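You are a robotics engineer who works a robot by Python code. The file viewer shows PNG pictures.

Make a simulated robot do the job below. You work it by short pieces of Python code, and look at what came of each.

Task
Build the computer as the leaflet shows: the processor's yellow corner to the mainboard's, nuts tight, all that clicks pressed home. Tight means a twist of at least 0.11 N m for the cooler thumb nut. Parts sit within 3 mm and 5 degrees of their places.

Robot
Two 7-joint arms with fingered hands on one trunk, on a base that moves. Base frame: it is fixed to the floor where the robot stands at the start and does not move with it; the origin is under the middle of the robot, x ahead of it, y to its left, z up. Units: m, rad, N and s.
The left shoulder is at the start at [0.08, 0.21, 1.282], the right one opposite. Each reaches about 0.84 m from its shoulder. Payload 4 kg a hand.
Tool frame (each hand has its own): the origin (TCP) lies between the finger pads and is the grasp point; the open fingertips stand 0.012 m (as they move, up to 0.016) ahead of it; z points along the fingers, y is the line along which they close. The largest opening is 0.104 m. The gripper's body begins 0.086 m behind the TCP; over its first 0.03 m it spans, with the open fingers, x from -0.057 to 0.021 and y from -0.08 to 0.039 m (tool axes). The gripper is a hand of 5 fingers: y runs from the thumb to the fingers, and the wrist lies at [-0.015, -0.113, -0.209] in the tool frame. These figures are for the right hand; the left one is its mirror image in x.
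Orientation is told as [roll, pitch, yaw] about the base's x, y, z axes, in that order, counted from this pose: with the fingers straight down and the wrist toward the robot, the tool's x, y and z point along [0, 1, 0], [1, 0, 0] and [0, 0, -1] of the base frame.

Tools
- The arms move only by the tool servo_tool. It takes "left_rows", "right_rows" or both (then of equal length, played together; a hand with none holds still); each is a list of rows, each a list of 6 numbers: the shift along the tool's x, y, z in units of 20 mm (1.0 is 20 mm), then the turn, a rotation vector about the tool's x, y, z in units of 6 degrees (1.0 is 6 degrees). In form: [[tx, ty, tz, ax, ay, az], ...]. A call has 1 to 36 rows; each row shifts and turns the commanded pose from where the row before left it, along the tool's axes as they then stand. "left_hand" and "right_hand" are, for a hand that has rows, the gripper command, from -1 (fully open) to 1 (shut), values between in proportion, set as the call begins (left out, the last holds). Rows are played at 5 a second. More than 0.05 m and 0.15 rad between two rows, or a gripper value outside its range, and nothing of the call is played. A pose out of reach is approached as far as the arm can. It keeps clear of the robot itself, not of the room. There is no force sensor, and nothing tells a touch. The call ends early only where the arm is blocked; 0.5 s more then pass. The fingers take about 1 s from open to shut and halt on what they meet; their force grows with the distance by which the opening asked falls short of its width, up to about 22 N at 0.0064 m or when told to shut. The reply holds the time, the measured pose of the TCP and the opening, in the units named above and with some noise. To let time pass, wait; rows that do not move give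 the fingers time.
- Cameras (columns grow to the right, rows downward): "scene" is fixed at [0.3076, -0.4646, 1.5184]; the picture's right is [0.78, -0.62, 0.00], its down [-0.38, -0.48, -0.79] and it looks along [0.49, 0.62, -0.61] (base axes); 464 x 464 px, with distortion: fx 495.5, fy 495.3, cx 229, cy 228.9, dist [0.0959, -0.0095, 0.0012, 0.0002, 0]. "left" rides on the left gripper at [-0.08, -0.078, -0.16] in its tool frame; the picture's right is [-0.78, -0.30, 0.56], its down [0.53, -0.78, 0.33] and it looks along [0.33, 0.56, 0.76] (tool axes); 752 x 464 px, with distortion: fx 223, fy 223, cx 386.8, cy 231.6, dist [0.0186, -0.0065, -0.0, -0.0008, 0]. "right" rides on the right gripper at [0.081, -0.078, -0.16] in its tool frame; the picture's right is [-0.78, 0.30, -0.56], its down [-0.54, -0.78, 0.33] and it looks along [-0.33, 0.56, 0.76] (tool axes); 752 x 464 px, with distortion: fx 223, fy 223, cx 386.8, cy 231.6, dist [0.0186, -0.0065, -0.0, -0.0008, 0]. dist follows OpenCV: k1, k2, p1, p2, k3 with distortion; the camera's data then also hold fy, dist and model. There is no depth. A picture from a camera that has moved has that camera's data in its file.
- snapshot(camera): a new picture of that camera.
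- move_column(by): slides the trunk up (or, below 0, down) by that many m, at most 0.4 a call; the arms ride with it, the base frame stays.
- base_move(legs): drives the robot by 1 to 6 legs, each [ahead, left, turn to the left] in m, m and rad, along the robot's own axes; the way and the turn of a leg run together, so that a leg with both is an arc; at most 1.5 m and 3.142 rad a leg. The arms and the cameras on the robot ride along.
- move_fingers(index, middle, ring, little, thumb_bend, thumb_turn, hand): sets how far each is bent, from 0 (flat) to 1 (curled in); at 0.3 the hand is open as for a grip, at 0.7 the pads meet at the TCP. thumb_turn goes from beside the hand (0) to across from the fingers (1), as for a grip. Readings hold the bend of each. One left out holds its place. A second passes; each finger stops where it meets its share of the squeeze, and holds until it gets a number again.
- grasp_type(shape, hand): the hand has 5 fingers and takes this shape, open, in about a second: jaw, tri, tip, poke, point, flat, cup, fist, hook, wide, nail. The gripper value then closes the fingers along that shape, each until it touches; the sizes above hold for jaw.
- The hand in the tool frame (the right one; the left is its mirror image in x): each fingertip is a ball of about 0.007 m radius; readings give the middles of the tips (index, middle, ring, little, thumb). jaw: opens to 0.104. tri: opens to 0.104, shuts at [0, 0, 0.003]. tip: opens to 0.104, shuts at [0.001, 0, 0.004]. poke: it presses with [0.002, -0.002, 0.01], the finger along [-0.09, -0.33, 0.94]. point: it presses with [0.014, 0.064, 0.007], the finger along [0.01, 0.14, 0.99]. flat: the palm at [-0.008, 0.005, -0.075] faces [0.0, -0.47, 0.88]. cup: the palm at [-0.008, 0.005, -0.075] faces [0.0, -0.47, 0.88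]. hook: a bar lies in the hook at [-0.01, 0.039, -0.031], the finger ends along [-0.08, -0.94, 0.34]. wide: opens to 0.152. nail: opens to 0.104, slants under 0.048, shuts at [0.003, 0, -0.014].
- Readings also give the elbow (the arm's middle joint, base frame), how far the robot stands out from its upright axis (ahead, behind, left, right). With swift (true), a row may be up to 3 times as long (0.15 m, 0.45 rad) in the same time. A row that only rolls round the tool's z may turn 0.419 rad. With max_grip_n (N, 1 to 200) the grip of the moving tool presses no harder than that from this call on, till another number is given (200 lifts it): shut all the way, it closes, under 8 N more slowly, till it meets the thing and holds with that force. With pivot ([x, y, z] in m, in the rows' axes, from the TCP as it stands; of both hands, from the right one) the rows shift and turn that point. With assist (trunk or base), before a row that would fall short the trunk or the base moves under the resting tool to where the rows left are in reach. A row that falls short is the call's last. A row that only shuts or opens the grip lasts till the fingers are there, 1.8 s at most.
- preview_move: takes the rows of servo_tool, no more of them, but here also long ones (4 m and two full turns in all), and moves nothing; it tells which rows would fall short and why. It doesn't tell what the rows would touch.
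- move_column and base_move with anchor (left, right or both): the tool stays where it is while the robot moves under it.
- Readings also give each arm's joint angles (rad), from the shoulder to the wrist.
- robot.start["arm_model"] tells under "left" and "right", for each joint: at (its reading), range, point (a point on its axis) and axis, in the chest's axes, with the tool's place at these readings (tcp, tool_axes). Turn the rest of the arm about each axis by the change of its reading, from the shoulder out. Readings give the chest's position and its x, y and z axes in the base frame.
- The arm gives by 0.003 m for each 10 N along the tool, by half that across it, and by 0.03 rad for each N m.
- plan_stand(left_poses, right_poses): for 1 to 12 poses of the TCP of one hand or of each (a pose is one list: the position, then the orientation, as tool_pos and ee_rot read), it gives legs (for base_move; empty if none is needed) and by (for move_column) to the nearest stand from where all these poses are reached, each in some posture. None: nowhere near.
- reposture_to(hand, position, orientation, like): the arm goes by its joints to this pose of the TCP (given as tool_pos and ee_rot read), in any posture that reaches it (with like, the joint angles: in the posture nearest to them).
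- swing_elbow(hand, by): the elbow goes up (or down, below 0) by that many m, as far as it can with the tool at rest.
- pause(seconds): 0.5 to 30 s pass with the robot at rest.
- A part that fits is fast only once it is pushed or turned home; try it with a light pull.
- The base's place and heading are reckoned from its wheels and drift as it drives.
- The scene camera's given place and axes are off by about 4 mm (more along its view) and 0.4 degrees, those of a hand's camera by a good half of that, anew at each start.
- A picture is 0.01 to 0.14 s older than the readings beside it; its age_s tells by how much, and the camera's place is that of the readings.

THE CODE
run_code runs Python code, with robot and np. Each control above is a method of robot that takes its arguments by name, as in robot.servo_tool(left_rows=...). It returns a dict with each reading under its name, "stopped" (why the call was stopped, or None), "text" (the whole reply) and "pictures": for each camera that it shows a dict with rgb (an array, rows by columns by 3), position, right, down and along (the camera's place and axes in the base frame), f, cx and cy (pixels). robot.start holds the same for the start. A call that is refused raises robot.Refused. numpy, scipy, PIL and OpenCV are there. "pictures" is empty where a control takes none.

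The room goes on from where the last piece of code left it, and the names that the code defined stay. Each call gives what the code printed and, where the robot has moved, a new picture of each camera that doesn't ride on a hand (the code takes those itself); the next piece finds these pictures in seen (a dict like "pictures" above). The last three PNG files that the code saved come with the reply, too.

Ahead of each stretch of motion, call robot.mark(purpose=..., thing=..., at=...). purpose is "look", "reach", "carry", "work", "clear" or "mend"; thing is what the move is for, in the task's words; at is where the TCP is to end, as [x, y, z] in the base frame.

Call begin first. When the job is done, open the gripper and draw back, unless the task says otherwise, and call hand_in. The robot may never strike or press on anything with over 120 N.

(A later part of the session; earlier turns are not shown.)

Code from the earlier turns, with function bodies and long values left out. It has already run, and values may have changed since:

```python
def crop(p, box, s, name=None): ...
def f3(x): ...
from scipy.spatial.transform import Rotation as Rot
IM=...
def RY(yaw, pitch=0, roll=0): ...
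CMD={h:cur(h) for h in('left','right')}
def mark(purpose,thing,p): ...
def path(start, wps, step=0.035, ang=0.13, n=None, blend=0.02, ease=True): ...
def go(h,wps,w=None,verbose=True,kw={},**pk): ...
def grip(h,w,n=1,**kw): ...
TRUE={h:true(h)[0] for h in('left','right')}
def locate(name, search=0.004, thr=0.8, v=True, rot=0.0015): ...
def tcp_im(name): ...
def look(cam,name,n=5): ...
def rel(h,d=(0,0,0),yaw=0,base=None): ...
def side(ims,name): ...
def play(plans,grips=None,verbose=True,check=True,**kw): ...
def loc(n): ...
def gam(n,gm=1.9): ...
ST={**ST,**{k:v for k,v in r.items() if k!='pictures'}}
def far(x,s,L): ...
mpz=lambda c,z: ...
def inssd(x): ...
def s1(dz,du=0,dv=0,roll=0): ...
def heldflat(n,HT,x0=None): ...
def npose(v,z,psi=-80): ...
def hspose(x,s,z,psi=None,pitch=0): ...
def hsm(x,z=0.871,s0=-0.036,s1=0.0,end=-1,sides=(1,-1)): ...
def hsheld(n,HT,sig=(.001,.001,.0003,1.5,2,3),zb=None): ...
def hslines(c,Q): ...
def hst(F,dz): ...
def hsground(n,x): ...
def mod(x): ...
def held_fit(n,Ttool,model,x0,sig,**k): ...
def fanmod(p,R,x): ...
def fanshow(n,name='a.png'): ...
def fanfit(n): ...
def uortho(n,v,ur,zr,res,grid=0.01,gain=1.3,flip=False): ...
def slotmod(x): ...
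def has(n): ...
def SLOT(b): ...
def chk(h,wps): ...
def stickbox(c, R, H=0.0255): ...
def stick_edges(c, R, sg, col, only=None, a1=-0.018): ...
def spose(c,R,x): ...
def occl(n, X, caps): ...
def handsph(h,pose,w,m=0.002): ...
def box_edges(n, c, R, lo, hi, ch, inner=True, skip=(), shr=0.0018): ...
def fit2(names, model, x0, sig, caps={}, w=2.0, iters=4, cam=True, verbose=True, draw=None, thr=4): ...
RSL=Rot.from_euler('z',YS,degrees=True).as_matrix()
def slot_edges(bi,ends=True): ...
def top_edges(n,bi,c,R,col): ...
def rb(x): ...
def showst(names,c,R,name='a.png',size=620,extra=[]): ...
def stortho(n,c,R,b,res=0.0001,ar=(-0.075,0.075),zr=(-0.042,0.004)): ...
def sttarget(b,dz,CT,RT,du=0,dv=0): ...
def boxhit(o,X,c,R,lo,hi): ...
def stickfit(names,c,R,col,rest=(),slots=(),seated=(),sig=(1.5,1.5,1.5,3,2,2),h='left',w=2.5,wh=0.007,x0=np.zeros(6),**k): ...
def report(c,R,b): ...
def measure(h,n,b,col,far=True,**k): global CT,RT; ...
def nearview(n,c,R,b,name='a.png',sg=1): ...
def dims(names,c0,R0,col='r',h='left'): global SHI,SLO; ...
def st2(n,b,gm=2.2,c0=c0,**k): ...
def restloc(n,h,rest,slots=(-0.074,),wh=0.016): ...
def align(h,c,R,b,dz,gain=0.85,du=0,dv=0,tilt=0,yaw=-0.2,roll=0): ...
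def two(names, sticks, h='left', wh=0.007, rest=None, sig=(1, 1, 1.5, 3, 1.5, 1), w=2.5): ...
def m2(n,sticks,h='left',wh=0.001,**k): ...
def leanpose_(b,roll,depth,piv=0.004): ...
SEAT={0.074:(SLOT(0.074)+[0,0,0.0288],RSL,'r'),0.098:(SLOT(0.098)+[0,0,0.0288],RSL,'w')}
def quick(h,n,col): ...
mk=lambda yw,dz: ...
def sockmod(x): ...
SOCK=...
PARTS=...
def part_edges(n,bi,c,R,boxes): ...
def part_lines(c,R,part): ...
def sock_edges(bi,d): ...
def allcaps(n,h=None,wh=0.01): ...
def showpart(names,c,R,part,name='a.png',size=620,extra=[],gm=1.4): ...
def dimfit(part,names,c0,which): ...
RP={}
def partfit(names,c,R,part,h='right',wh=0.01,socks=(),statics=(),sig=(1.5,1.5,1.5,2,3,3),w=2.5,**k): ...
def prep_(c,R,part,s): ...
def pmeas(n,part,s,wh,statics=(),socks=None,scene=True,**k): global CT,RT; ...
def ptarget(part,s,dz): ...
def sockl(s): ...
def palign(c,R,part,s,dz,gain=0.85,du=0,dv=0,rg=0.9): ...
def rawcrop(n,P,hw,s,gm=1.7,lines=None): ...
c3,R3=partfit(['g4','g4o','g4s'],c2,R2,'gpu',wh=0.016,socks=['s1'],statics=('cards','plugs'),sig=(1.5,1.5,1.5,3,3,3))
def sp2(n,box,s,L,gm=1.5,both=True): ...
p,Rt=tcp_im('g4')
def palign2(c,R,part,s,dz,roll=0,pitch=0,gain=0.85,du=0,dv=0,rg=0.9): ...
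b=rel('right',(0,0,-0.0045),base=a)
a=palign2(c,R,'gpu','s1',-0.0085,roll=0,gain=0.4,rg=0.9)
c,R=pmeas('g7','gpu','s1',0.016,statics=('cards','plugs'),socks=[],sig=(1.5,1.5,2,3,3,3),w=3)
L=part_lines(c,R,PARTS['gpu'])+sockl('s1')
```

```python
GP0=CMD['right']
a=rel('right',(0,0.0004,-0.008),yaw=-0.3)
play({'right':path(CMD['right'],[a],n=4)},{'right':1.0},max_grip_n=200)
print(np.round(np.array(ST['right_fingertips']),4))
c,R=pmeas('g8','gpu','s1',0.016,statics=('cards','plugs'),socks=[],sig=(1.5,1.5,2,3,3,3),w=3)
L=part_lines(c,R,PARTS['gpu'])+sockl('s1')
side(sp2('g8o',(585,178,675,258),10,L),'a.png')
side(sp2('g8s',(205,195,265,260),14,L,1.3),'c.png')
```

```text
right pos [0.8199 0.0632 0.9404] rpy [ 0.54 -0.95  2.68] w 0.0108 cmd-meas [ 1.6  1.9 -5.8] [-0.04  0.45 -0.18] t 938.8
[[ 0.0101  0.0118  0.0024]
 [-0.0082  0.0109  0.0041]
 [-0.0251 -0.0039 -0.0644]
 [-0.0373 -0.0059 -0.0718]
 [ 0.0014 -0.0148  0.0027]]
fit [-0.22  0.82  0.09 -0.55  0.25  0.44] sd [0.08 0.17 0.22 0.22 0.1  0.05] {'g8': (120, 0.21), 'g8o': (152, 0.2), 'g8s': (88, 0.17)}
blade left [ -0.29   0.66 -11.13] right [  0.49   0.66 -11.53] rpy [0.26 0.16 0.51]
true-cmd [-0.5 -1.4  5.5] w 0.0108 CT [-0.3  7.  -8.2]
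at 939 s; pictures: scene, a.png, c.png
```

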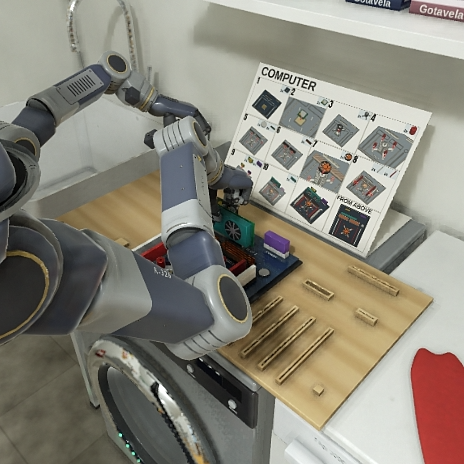

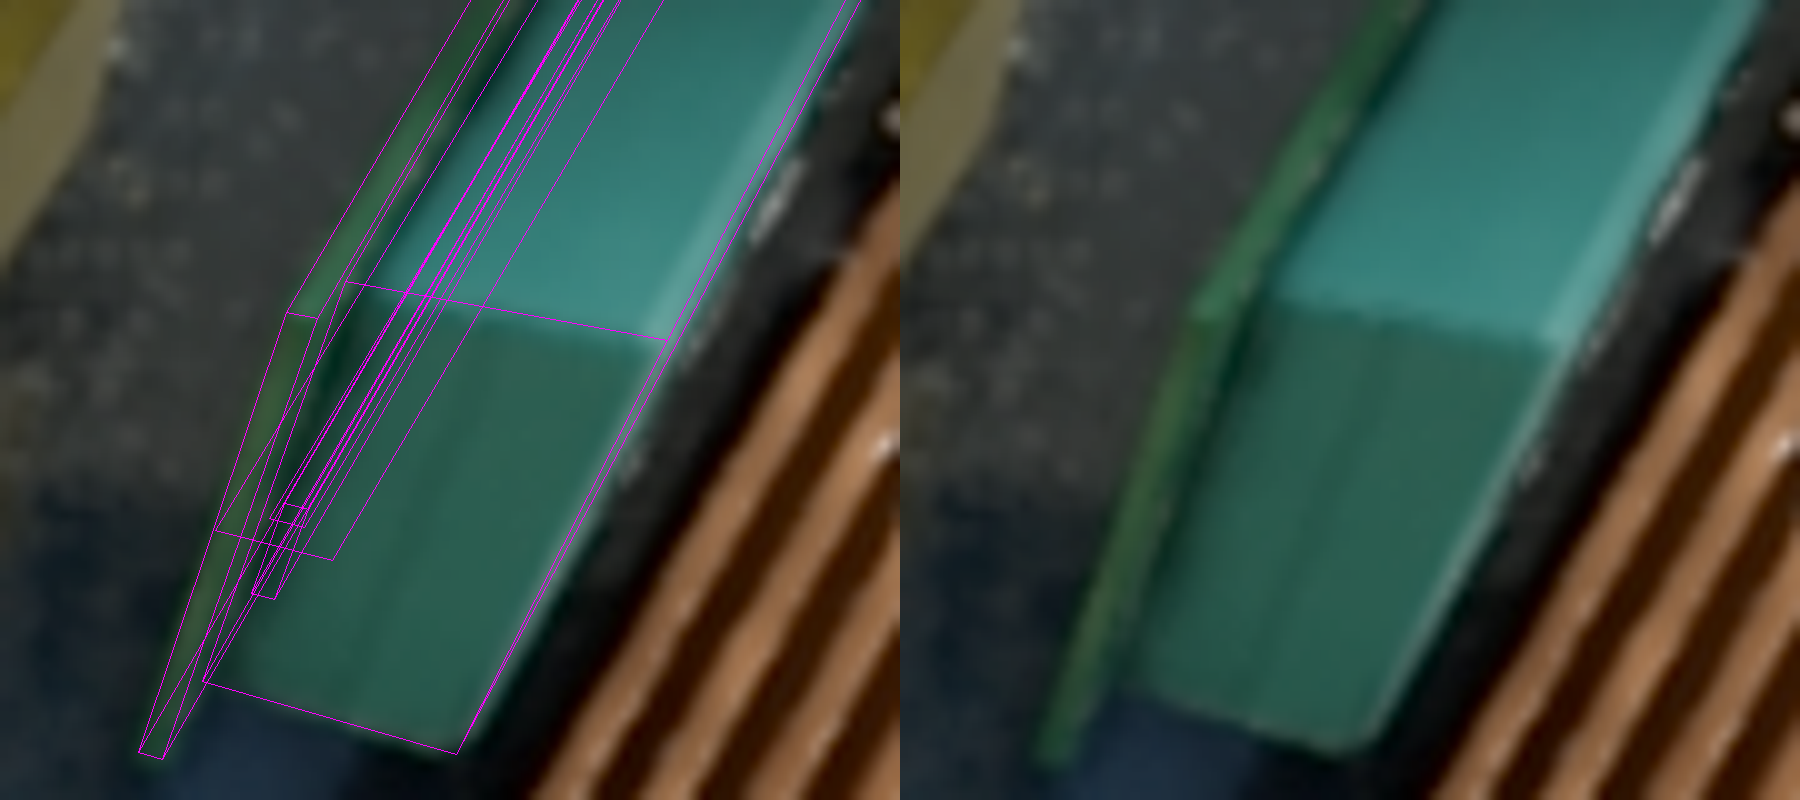

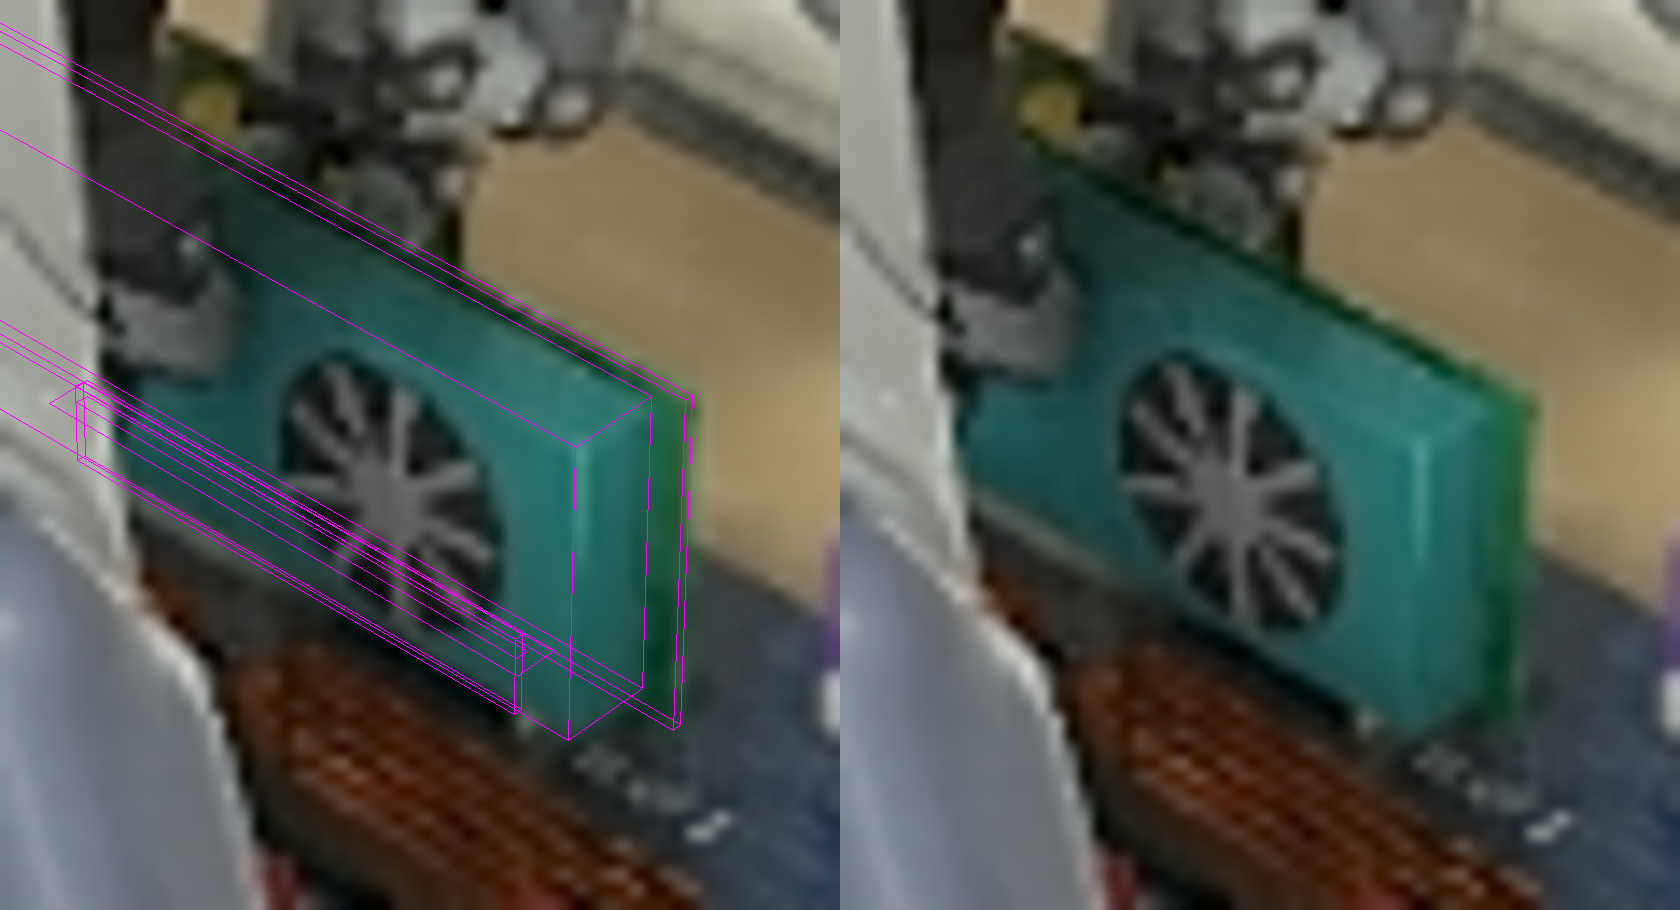

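```python
go('right',[rel('right',(0,0,-0.0065))],n=3)
print(np.round(np.array(ST['right_fingertips']),4))
c,R=pmeas('g9','gpu','s1',0.016,statics=('cards','plugs'),socks=[],sig=(1.5,1.5,2,3,3,3),w=3)
L=part_lines(c,R,PARTS['gpu'])+sockl('s1')
side(sp2('g9o',(550,100,700,258),6,L),'a.png')
```

```text
right pos [0.8213 0.0639 0.9387] rpy [ 0.78 -1.26  2.82] w 0.0116 cmd-meas [  0.2   1.3 -10.6] [-0.3   0.75 -0.32] t 939.9
[[ 0.0097  0.0123  0.0029]
 [-0.0067  0.0102  0.0033]
 [-0.0251 -0.0039 -0.0644]
 [-0.0373 -0.0059 -0.0718]
 [ 0.0014 -0.0148  0.0027]]
fit [-0.38 -0.29  0.67  0.3  -0.12 -0.04] sd [0.08 0.15 0.22 0.25 0.1  0.06] {'g9': (120, 0.29), 'g9o': (157, 0.19), 'g9s': (93, 0.13)}
blade left [  0.08   1.28 -10.72] right [  0.95   1.29 -11.87] rpy [ 0.74 -0.22  0.56]
true-cmd [-0.1 -1.  11.3] w 0.0116 CT [-0.6  6.6 -9. ]
at 940 s; pictures: scene, a.png
```

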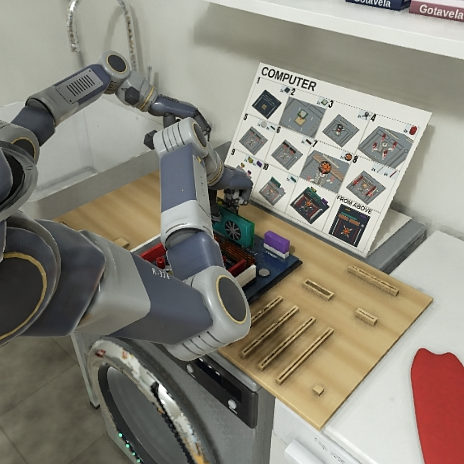

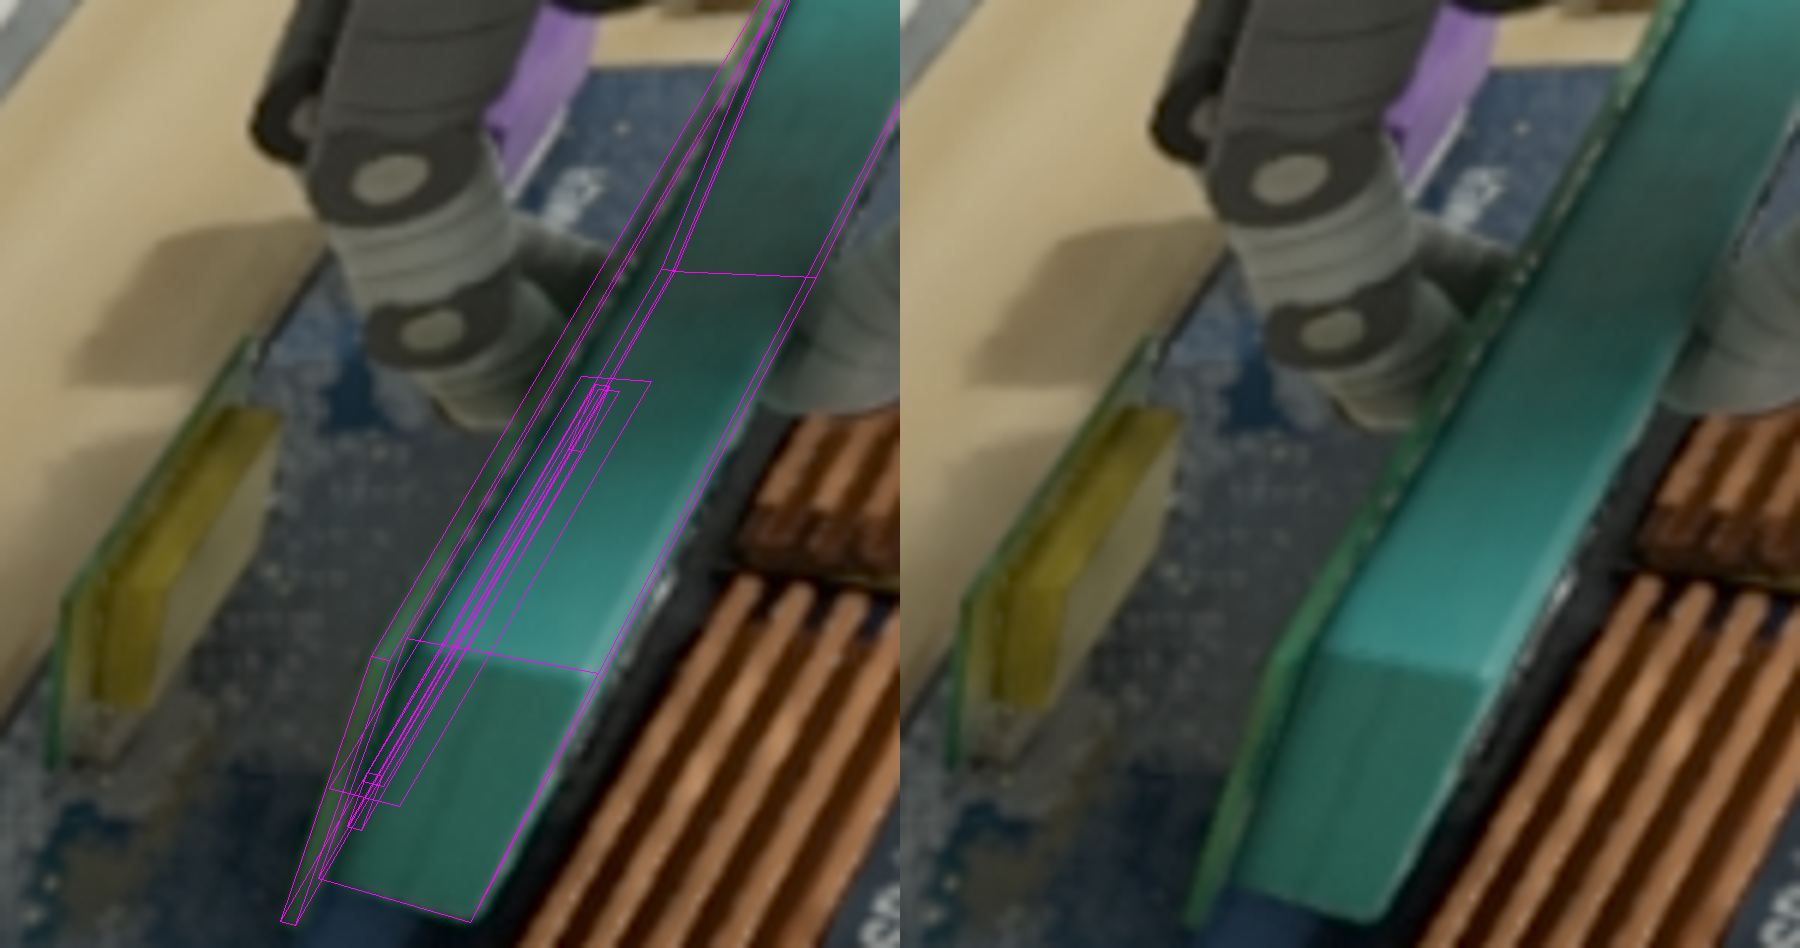

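```python
go('right',[rel('right',(0,-0.0005,0.0108))],n=3)
play({'right':[CMD['right']]},{'right':1.0},max_grip_n=5)
c,R=pmeas('g10','gpu','s1',0.016,statics=('cards','plugs'),socks=[],sig=(1.5,1.5,2,3,3,3),w=3)
go('right',[rel('right',(0,0,0.0045))],n=3)
print(np.round(np.array(ST['right_fingertips']),4))
c,R=pmeas('g11','gpu','s1',0.016,statics=('cards','plugs'),socks=[],sig=(1.5,1.5,3,3,3,3),w=3.5)
L=part_lines(c,R,PARTS['gpu'])+sockl('s1')
side(sp2('g11o',(550,100,700,258),6,L),'a.png')
side(sp2('g10s',(205,195,265,260),14,[],1.3,False)+sp2('g11s',(205,195,265,260),14,[],1.3,False),'c.png')
```

```text
right pos [0.8209 0.0635 0.94  ] rpy [ 0.52 -0.78  2.7 ] w 0.0105 cmd-meas [ 0.6  1.1 -1.2] [-0.02  0.28 -0.19] t 940.7
right pos [0.8204 0.0638 0.9407] rpy [ 0.36 -0.81  2.78] w 0.0113 cmd-meas [ 1.   0.8 -1.9] [ 0.14  0.31 -0.27] t 941.4
fit [ 0.48  0.19 -1.1  -0.57  0.09 -0.03] sd [0.08 0.16 0.24 0.23 0.09 0.06] {'g10': (119, 0.21), 'g10o': (153, 0.2), 'g10s': (87, 0.21)}
blade left [ -0.4    0.47 -11.34] right [  0.4    0.47 -11.17] rpy [-0.11  0.31  0.52]
true-cmd [-0.6 -0.5  1.7] w 0.0113 CT [-0.4  7.1 -7.9]
right pos [0.8208 0.0634 0.9422] rpy [ 0.31 -0.59  2.73] w 0.0103 cmd-meas [0.6 1.2 1.1] [ 0.2   0.1  -0.22] t 942.4
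[[ 0.0091  0.0145  0.004 ]
 [-0.0083  0.013   0.0052]
 [-0.0251 -0.0039 -0.0644]
 [-0.037  -0.0065 -0.0689]
 [ 0.0015 -0.0161  0.0032]]
fit [ 0.06  0.32 -1.18  0.24 -0.07  0.08] sd [0.08 0.17 0.23 0.25 0.09 0.06] {'g11': (122, 0.21), 'g11o': (159, 0.23), 'g11s': (86, 0.22)}
blade left [ -0.64   0.5  -11.01] right [  0.15   0.5  -11.09] rpy [0.05 0.46 0.51]
true-cmd [-0.7 -1.  -1.5] w 0.0103 CT [-0.2  7.2 -6.8]
at 942 s; pictures: scene, a.png, c.png
```

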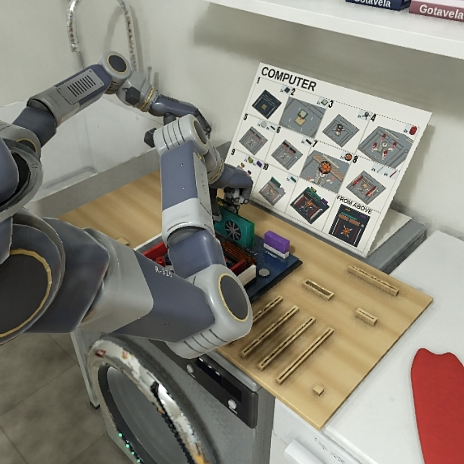

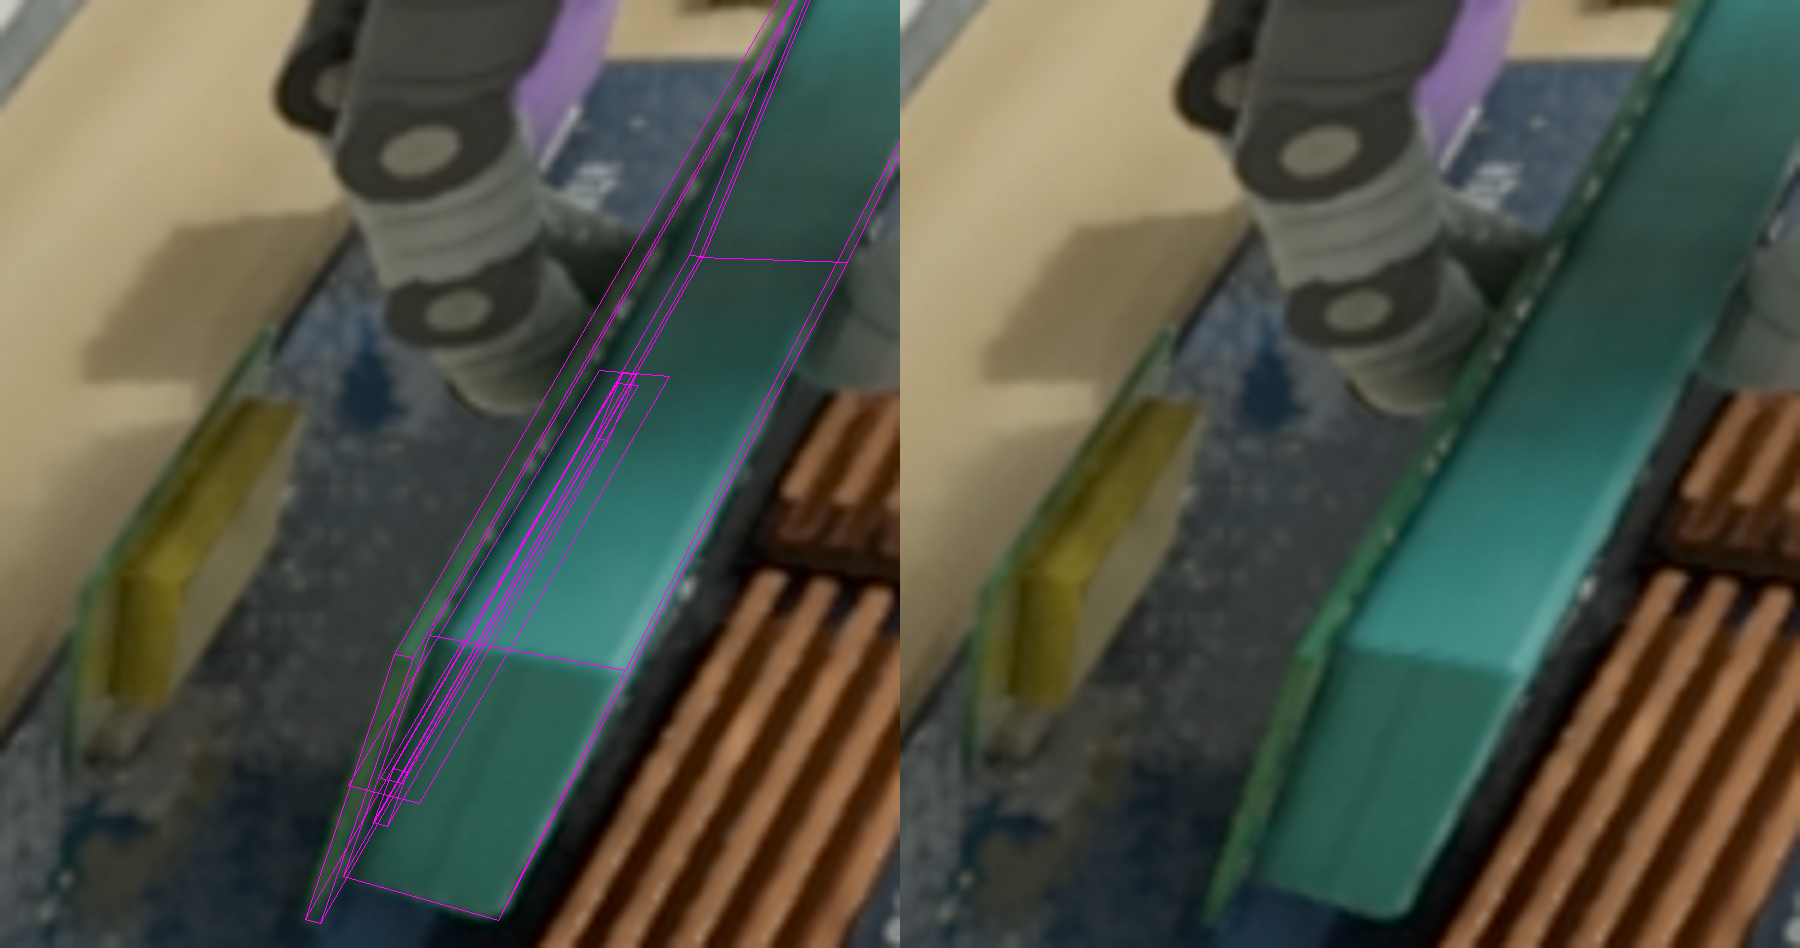

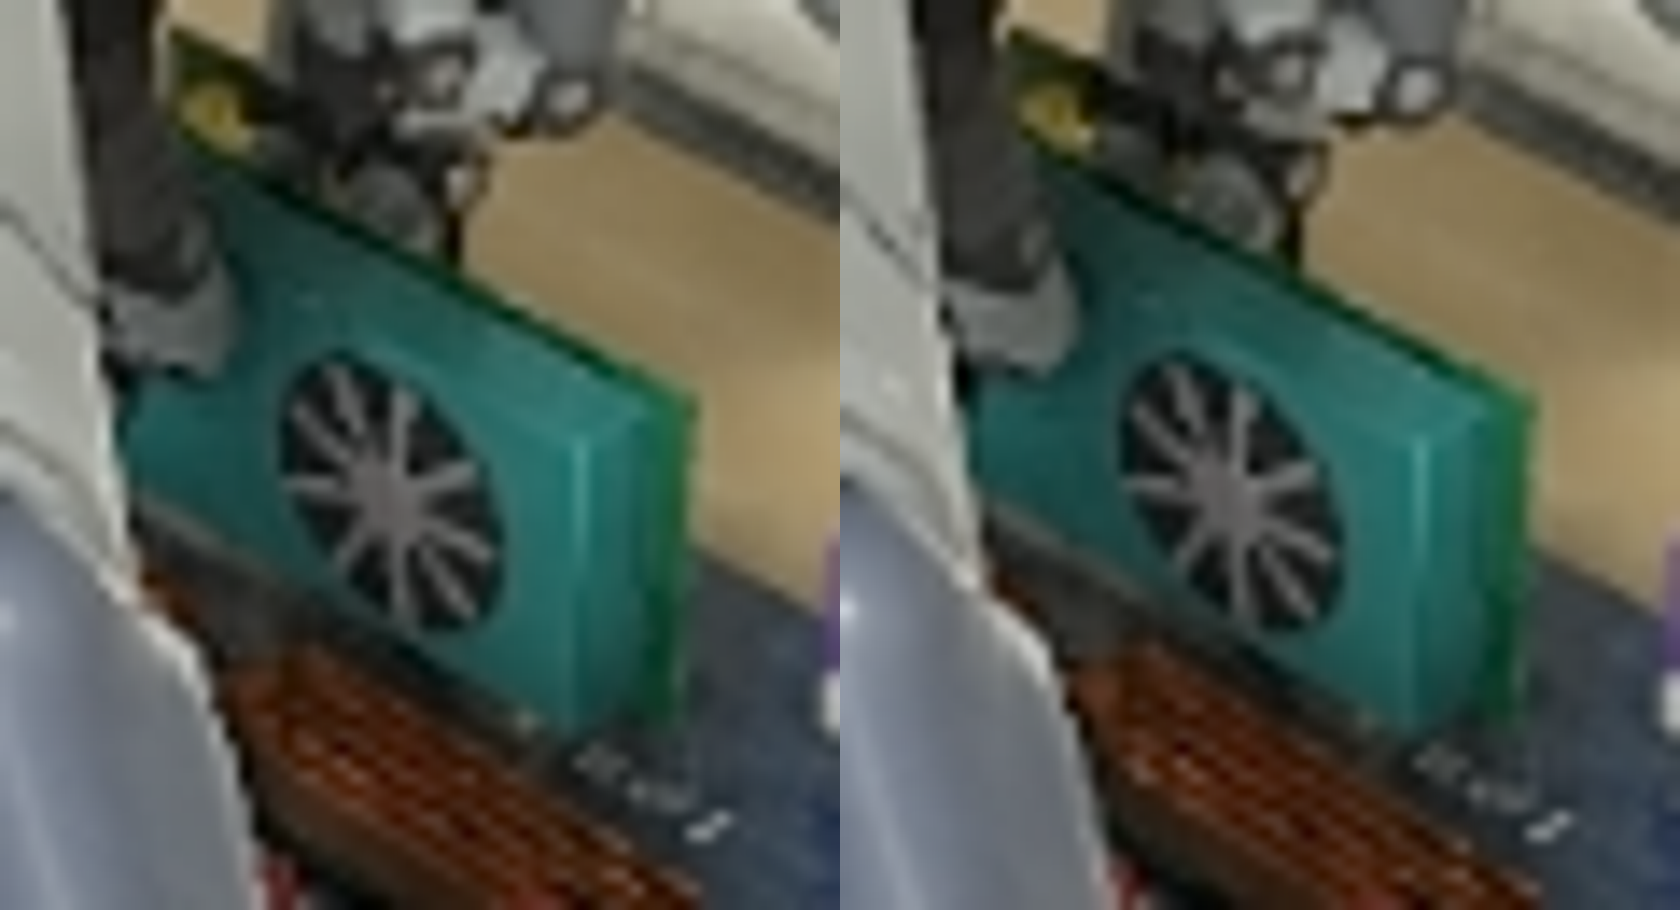

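```python
go('right',[rel('right',(0,0,0.0022))],n=2)
print(np.round(np.array(ST['right_fingertips']),4))
c,R=pmeas('g12','gpu','s1',0.016,statics=('cards','plugs'),socks=[],sig=(1.5,1.5,3,3,3,3),w=3.5)
side(sp2('g10s',(205,195,265,260),14,[],1.3,False)+sp2('g12s',(205,195,265,260),14,[],1.3,False),'c.png')
```

```text
right pos [0.8204 0.0636 0.9438] rpy [ 0.36 -0.63  2.7 ] w 0.0103 cmd-meas [1.1 1.1 1.7] [ 0.15  0.14 -0.2 ] t 943.1
[[ 0.0091  0.0145  0.004 ]
 [-0.0083  0.013   0.0052]
 [-0.0255 -0.0048 -0.064 ]
 [-0.037  -0.0065 -0.0689]
 [ 0.0009 -0.0155  0.004 ]]
fit [-0.12  0.21 -1.8  -0.14  0.   -0.01] sd [0.08 0.16 0.17 0.16 0.09 0.05] {'g12': (122, 0.21), 'g12o': (163, 0.2), 'g12s': (85, 0.2)}
blade left [ -0.69   0.3  -10.9 ] right [  0.09   0.3  -10.77] rpy [-0.09  0.47  0.5 ]
true-cmd [-0.7 -1.2 -1.7] w 0.0103 CT [ 0.   7.1 -5. ]
at 943 s; pictures: scene, c.png
```

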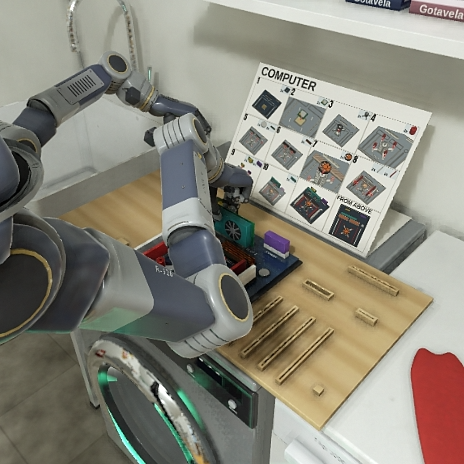

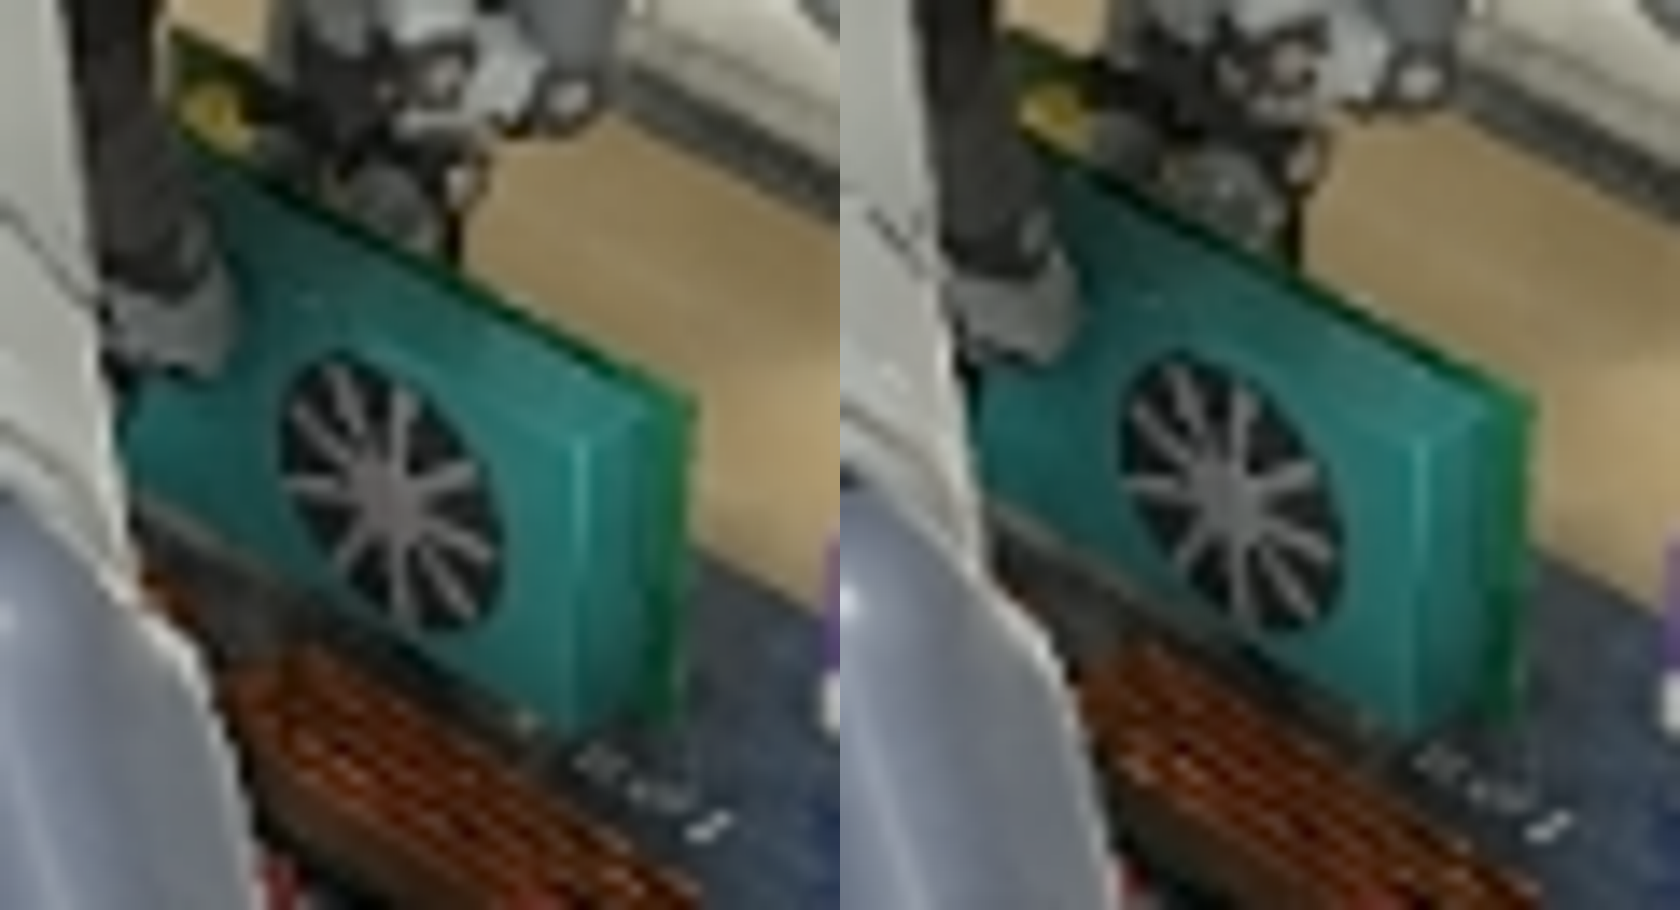

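```python
RP['gpus']=(c,R); PARTS['gpus']=PARTS['gpu']
p0,R0_=CMD['right']
back=np.array([0.735,-0.06,1.025])
mark('clear','graphics card',back)
grip('right',0.028,n=2,max_grip_n=200)
go('right',[(p0+[0,0,0.05],R0_),(back,RY(0,-3))],w=0.034,blend=0.02)
look('right','z1'); TRUE['right']=loc('z1'); look('left','z1o'); locate('z1o',v=False); look('scene','z1s')
print(SEAT)
gam('z1',1.4); crop(IM['_g'],(0,0,752,464),2,'a.png')
gam('z1o',1.4); crop(IM['_g'],(0,0,752,464),2,'b.png')
crop(IM['z1s'],(100,150,340,370),5,'c.png')
```

```text
right pos [0.8204 0.0629 0.9456] rpy [ 0.35 -0.66  2.72] w 0.0285 cmd-meas [ 1.1  1.8 -0.1] [ 0.16  0.17 -0.21] t 944.7
right pos [ 0.7348 -0.0621  1.0245] rpy [ 0.21 -3.19  0.05] w 0.0337 cmd-meas [0.2 2.1 0.5] [-0.21  0.19 -0.06] t 946.9
{0.074: (array([0.70405554, 0.10854614, 0.9123    ]), array([[ 0.99994788,  0.01021   ,  0.        ],
       [-0.01021   ,  0.99994788, -0.        ],
       [-0.        ,  0.        ,  1.        ]]), 'r'), 0.098: (array([0.70430058, 0.13254489, 0.9123    ]), array([[ 0.99994788,  0.01021   ,  0.        ],
       [-0.01021   ,  0.99994788, -0.        ],
       [-0.        ,  0.        ,  1.        ]]), 'w'), -0.074: (array([ 0.70254446, -0.03964614,  0.9125    ]), array([[ 0.99994788,  0.01021   ,  0.        ],
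       [-0.01021   ,  0.99994788, -0.        ],
       [-0.        ,  0.        ,  1.        ]]), 'r'), -0.098: (array([ 0.70199942, -0.06304489,  0.9126    ]), array([[ 0.99994788,  0.01021   ,  0.        ],
       [-0.01021   ,  0.99994788, -0.        ],
       [-0.        ,  0.        ,  1.        ]]), 'w')}
at 947 s; pictures: scene, a.png, b.png, c.png
```

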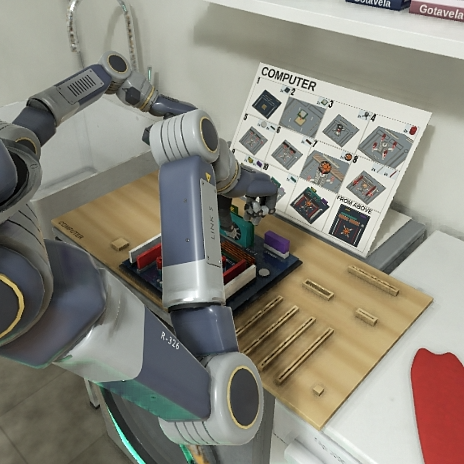

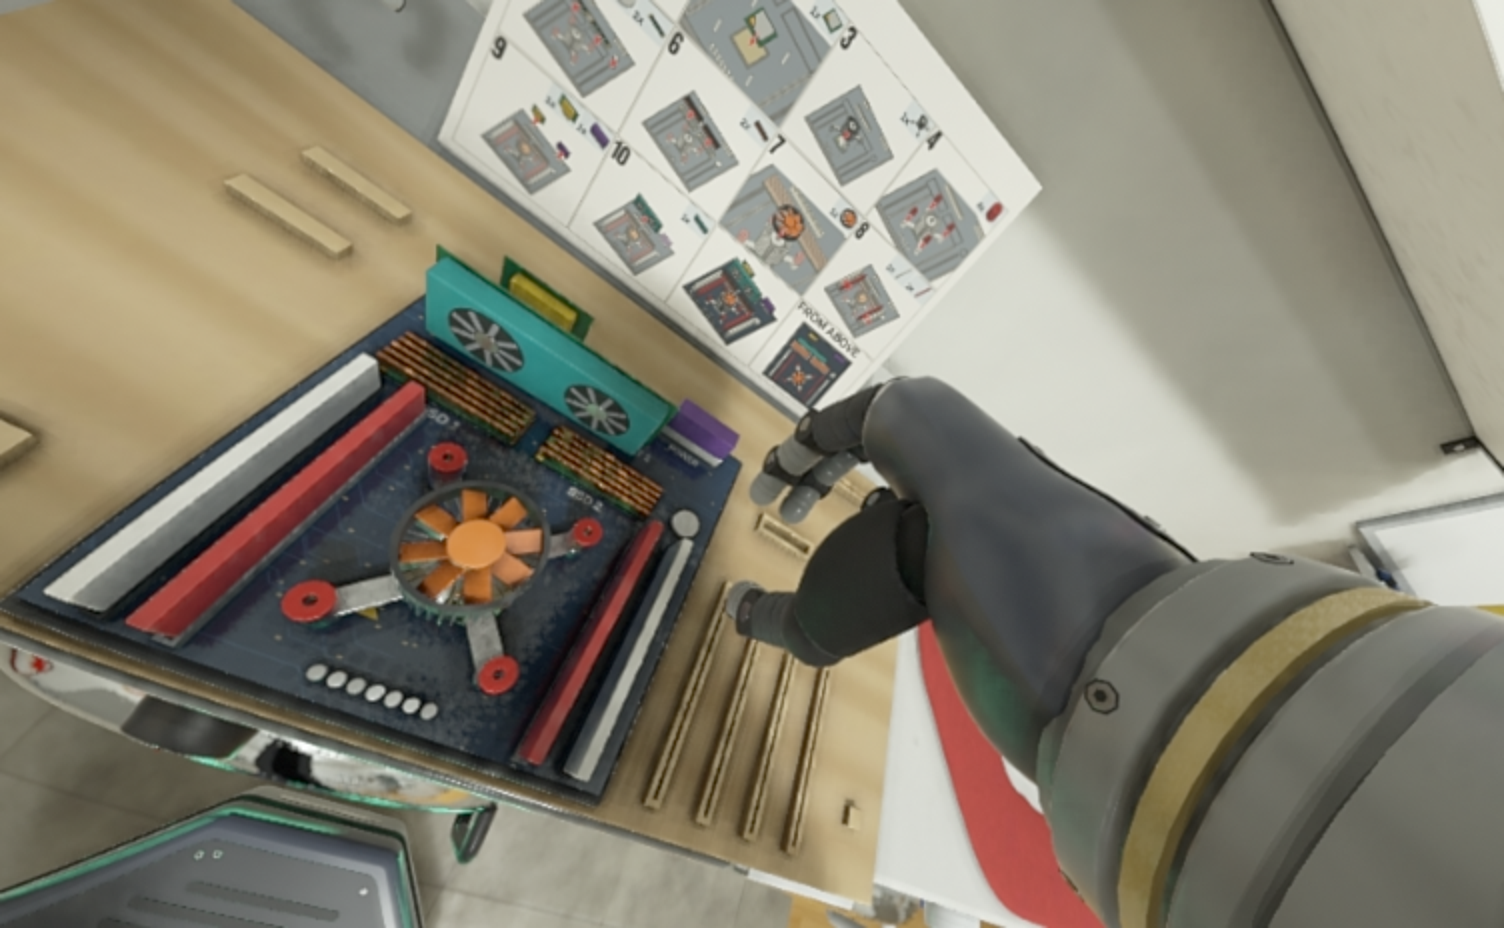

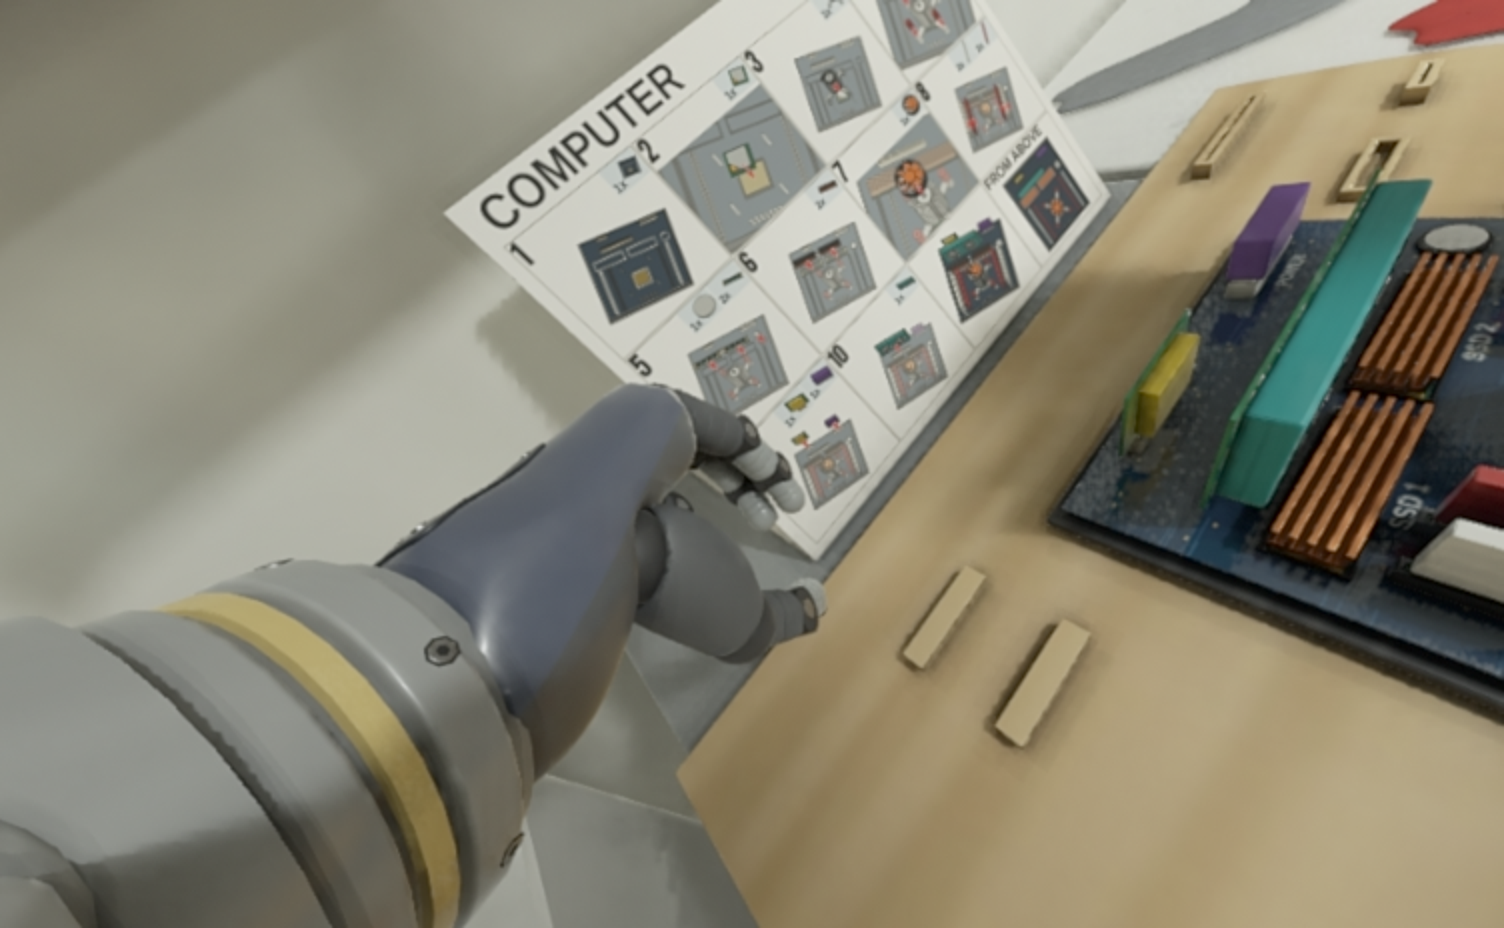

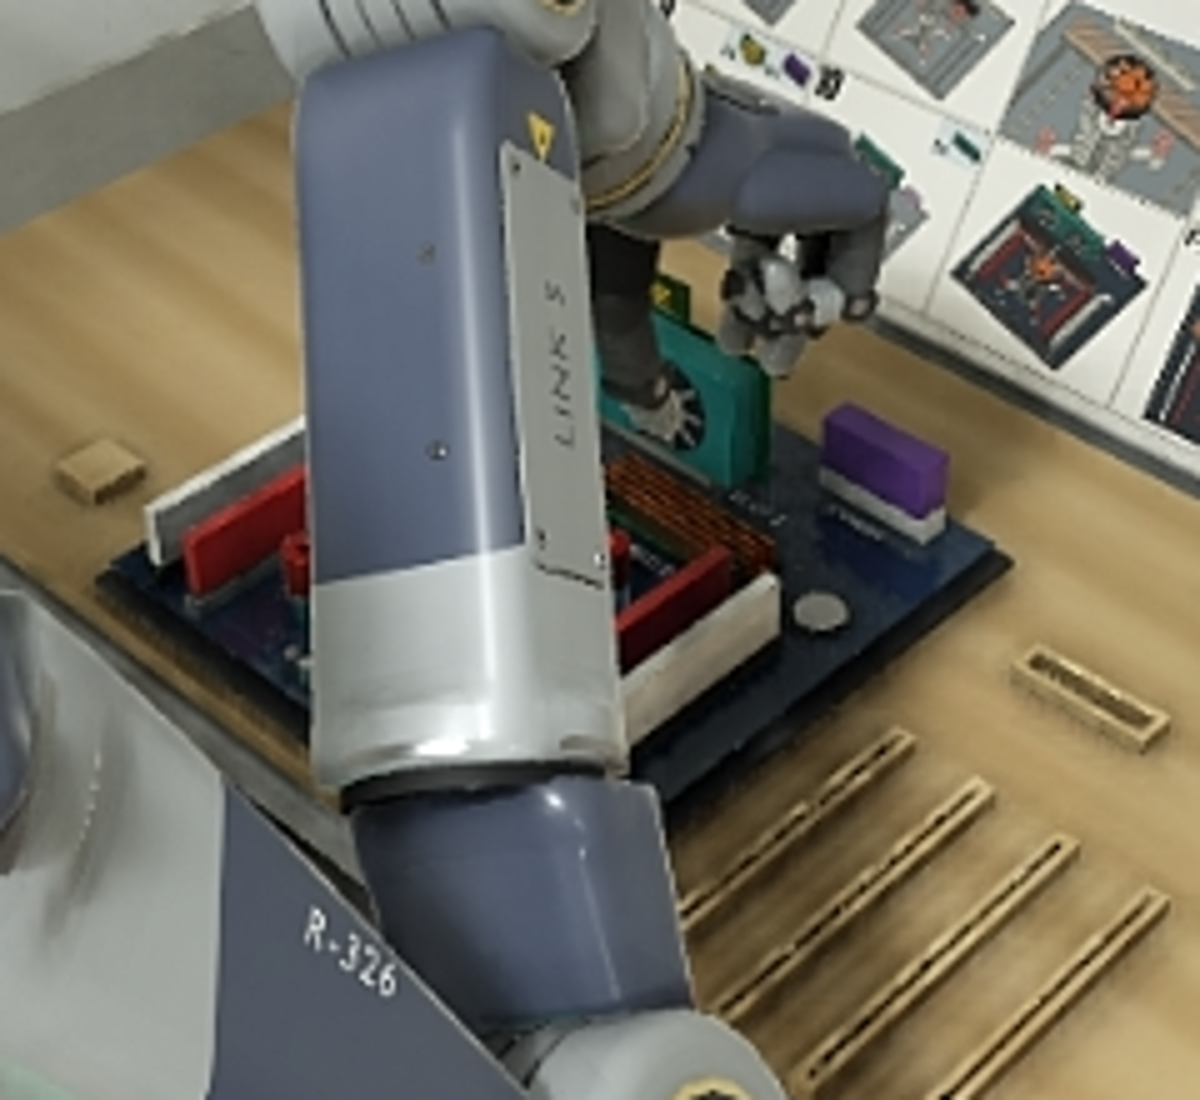

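```python
names=['z1','z1o','z1s']
B=two(names,[(b,v[0],v[1],v[2]) for b,v in SEAT.items()],h='right',wh=0.034,rest=[])
for q,s,st in(('gpus','s1',('cards','plugs')),('cards','s2',('gpus','plugs')),('plugs','power',('gpus','cards'))):
    c_,R_=partfit(names,*RP[q],q,wh=0.034,statics=st,sig=(1,1,1.5,2,2,1)); print(q,f3(c_),end=' '); prep_(c_,R_,q,s)
gam('z1',1.5); crop(IM['_g'],(0,110,390,420),4,'a.png')
```

```text
fit [ 0.44 -0.06  1.55  0.19  1.04  0.18  0.43 -0.58  0.91  0.3   0.57  0.06
 -0.5  -0.08  1.02  0.36 -0.11 -0.23 -0.49 -0.38  0.5   0.15 -0.64  0.53] sd [0.1  0.07 0.16 0.12 0.08 0.04 0.09 0.07 0.15 0.08 0.06 0.03 0.21 0.11
 0.37 0.23 0.43 0.1  0.18 0.12 0.21 0.19 0.25 0.09] {'z1': (929, 0.1), 'z1o': (1395, 0.1), 'z1s': (181, 0.11)}
r 0.074 tab near [-0.2  -0.15 -4.45] far [-0.22  0.27 -6.84] rpy [0.2  1.04 0.18]
w 0.098 tab near [ 0.07 -0.45 -5.62] far [ 0.07 -0.32 -6.95] rpy [0.3  0.57 0.06]
r -0.074 tab near [-0.43  0.21 -6.1 ] far [-0.43 -0.33 -5.85] rpy [ 0.36 -0.11 -0.23]
w -0.098 tab near [-0.38 -0.49 -7.14] far [-0.39  0.72 -5.66] rpy [ 0.15 -0.64  0.53]
fit [-0.11 -0.18 -0.44 -0.09 -0.09 -0.12] sd [0.06 0.14 0.14 0.13 0.08 0.04] {'z1': (243, 0.22), 'z1o': (288, 0.19), 'z1s': (76, 0.14)}
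gpus [0.8277 0.0636 0.9484] blade left [ -0.59  -0.   -11.41] right [-1.000e-02  0.000e+00 -1.113e+01] rpy [-0.18  0.38  0.37]
fit [ 0.07  0.2   0.32 -0.58  2.   -0.22] sd [0.11 0.2  0.22 0.57 0.25 0.24] {'z1': (237, 0.3), 'z1o': (299, 0.2), 'z1s': (76, 0.11)}
cards [0.8641 0.0931 0.9318] blade left [ -1.6   -0.54 -10.86] right [ -1.69  -0.54 -10.61] rpy [-0.58  2.   -0.23]
fit [ 0.38 -0.18  0.41  0.51 -0.43  0.19] sd [0.14 0.25 0.21 0.47 0.49 0.23] {'z1': (235, 0.3), 'z1o': (290, 0.19), 'z1s': (76, 0.13)}
plugs [ 0.8612 -0.0418  0.9122] blade left [ 0.86  0.34 -9.37] right [ 1.03  0.34 -9.81] rpy [ 0.51 -0.43  0.19]
at 947 s; pictures: a.png
```

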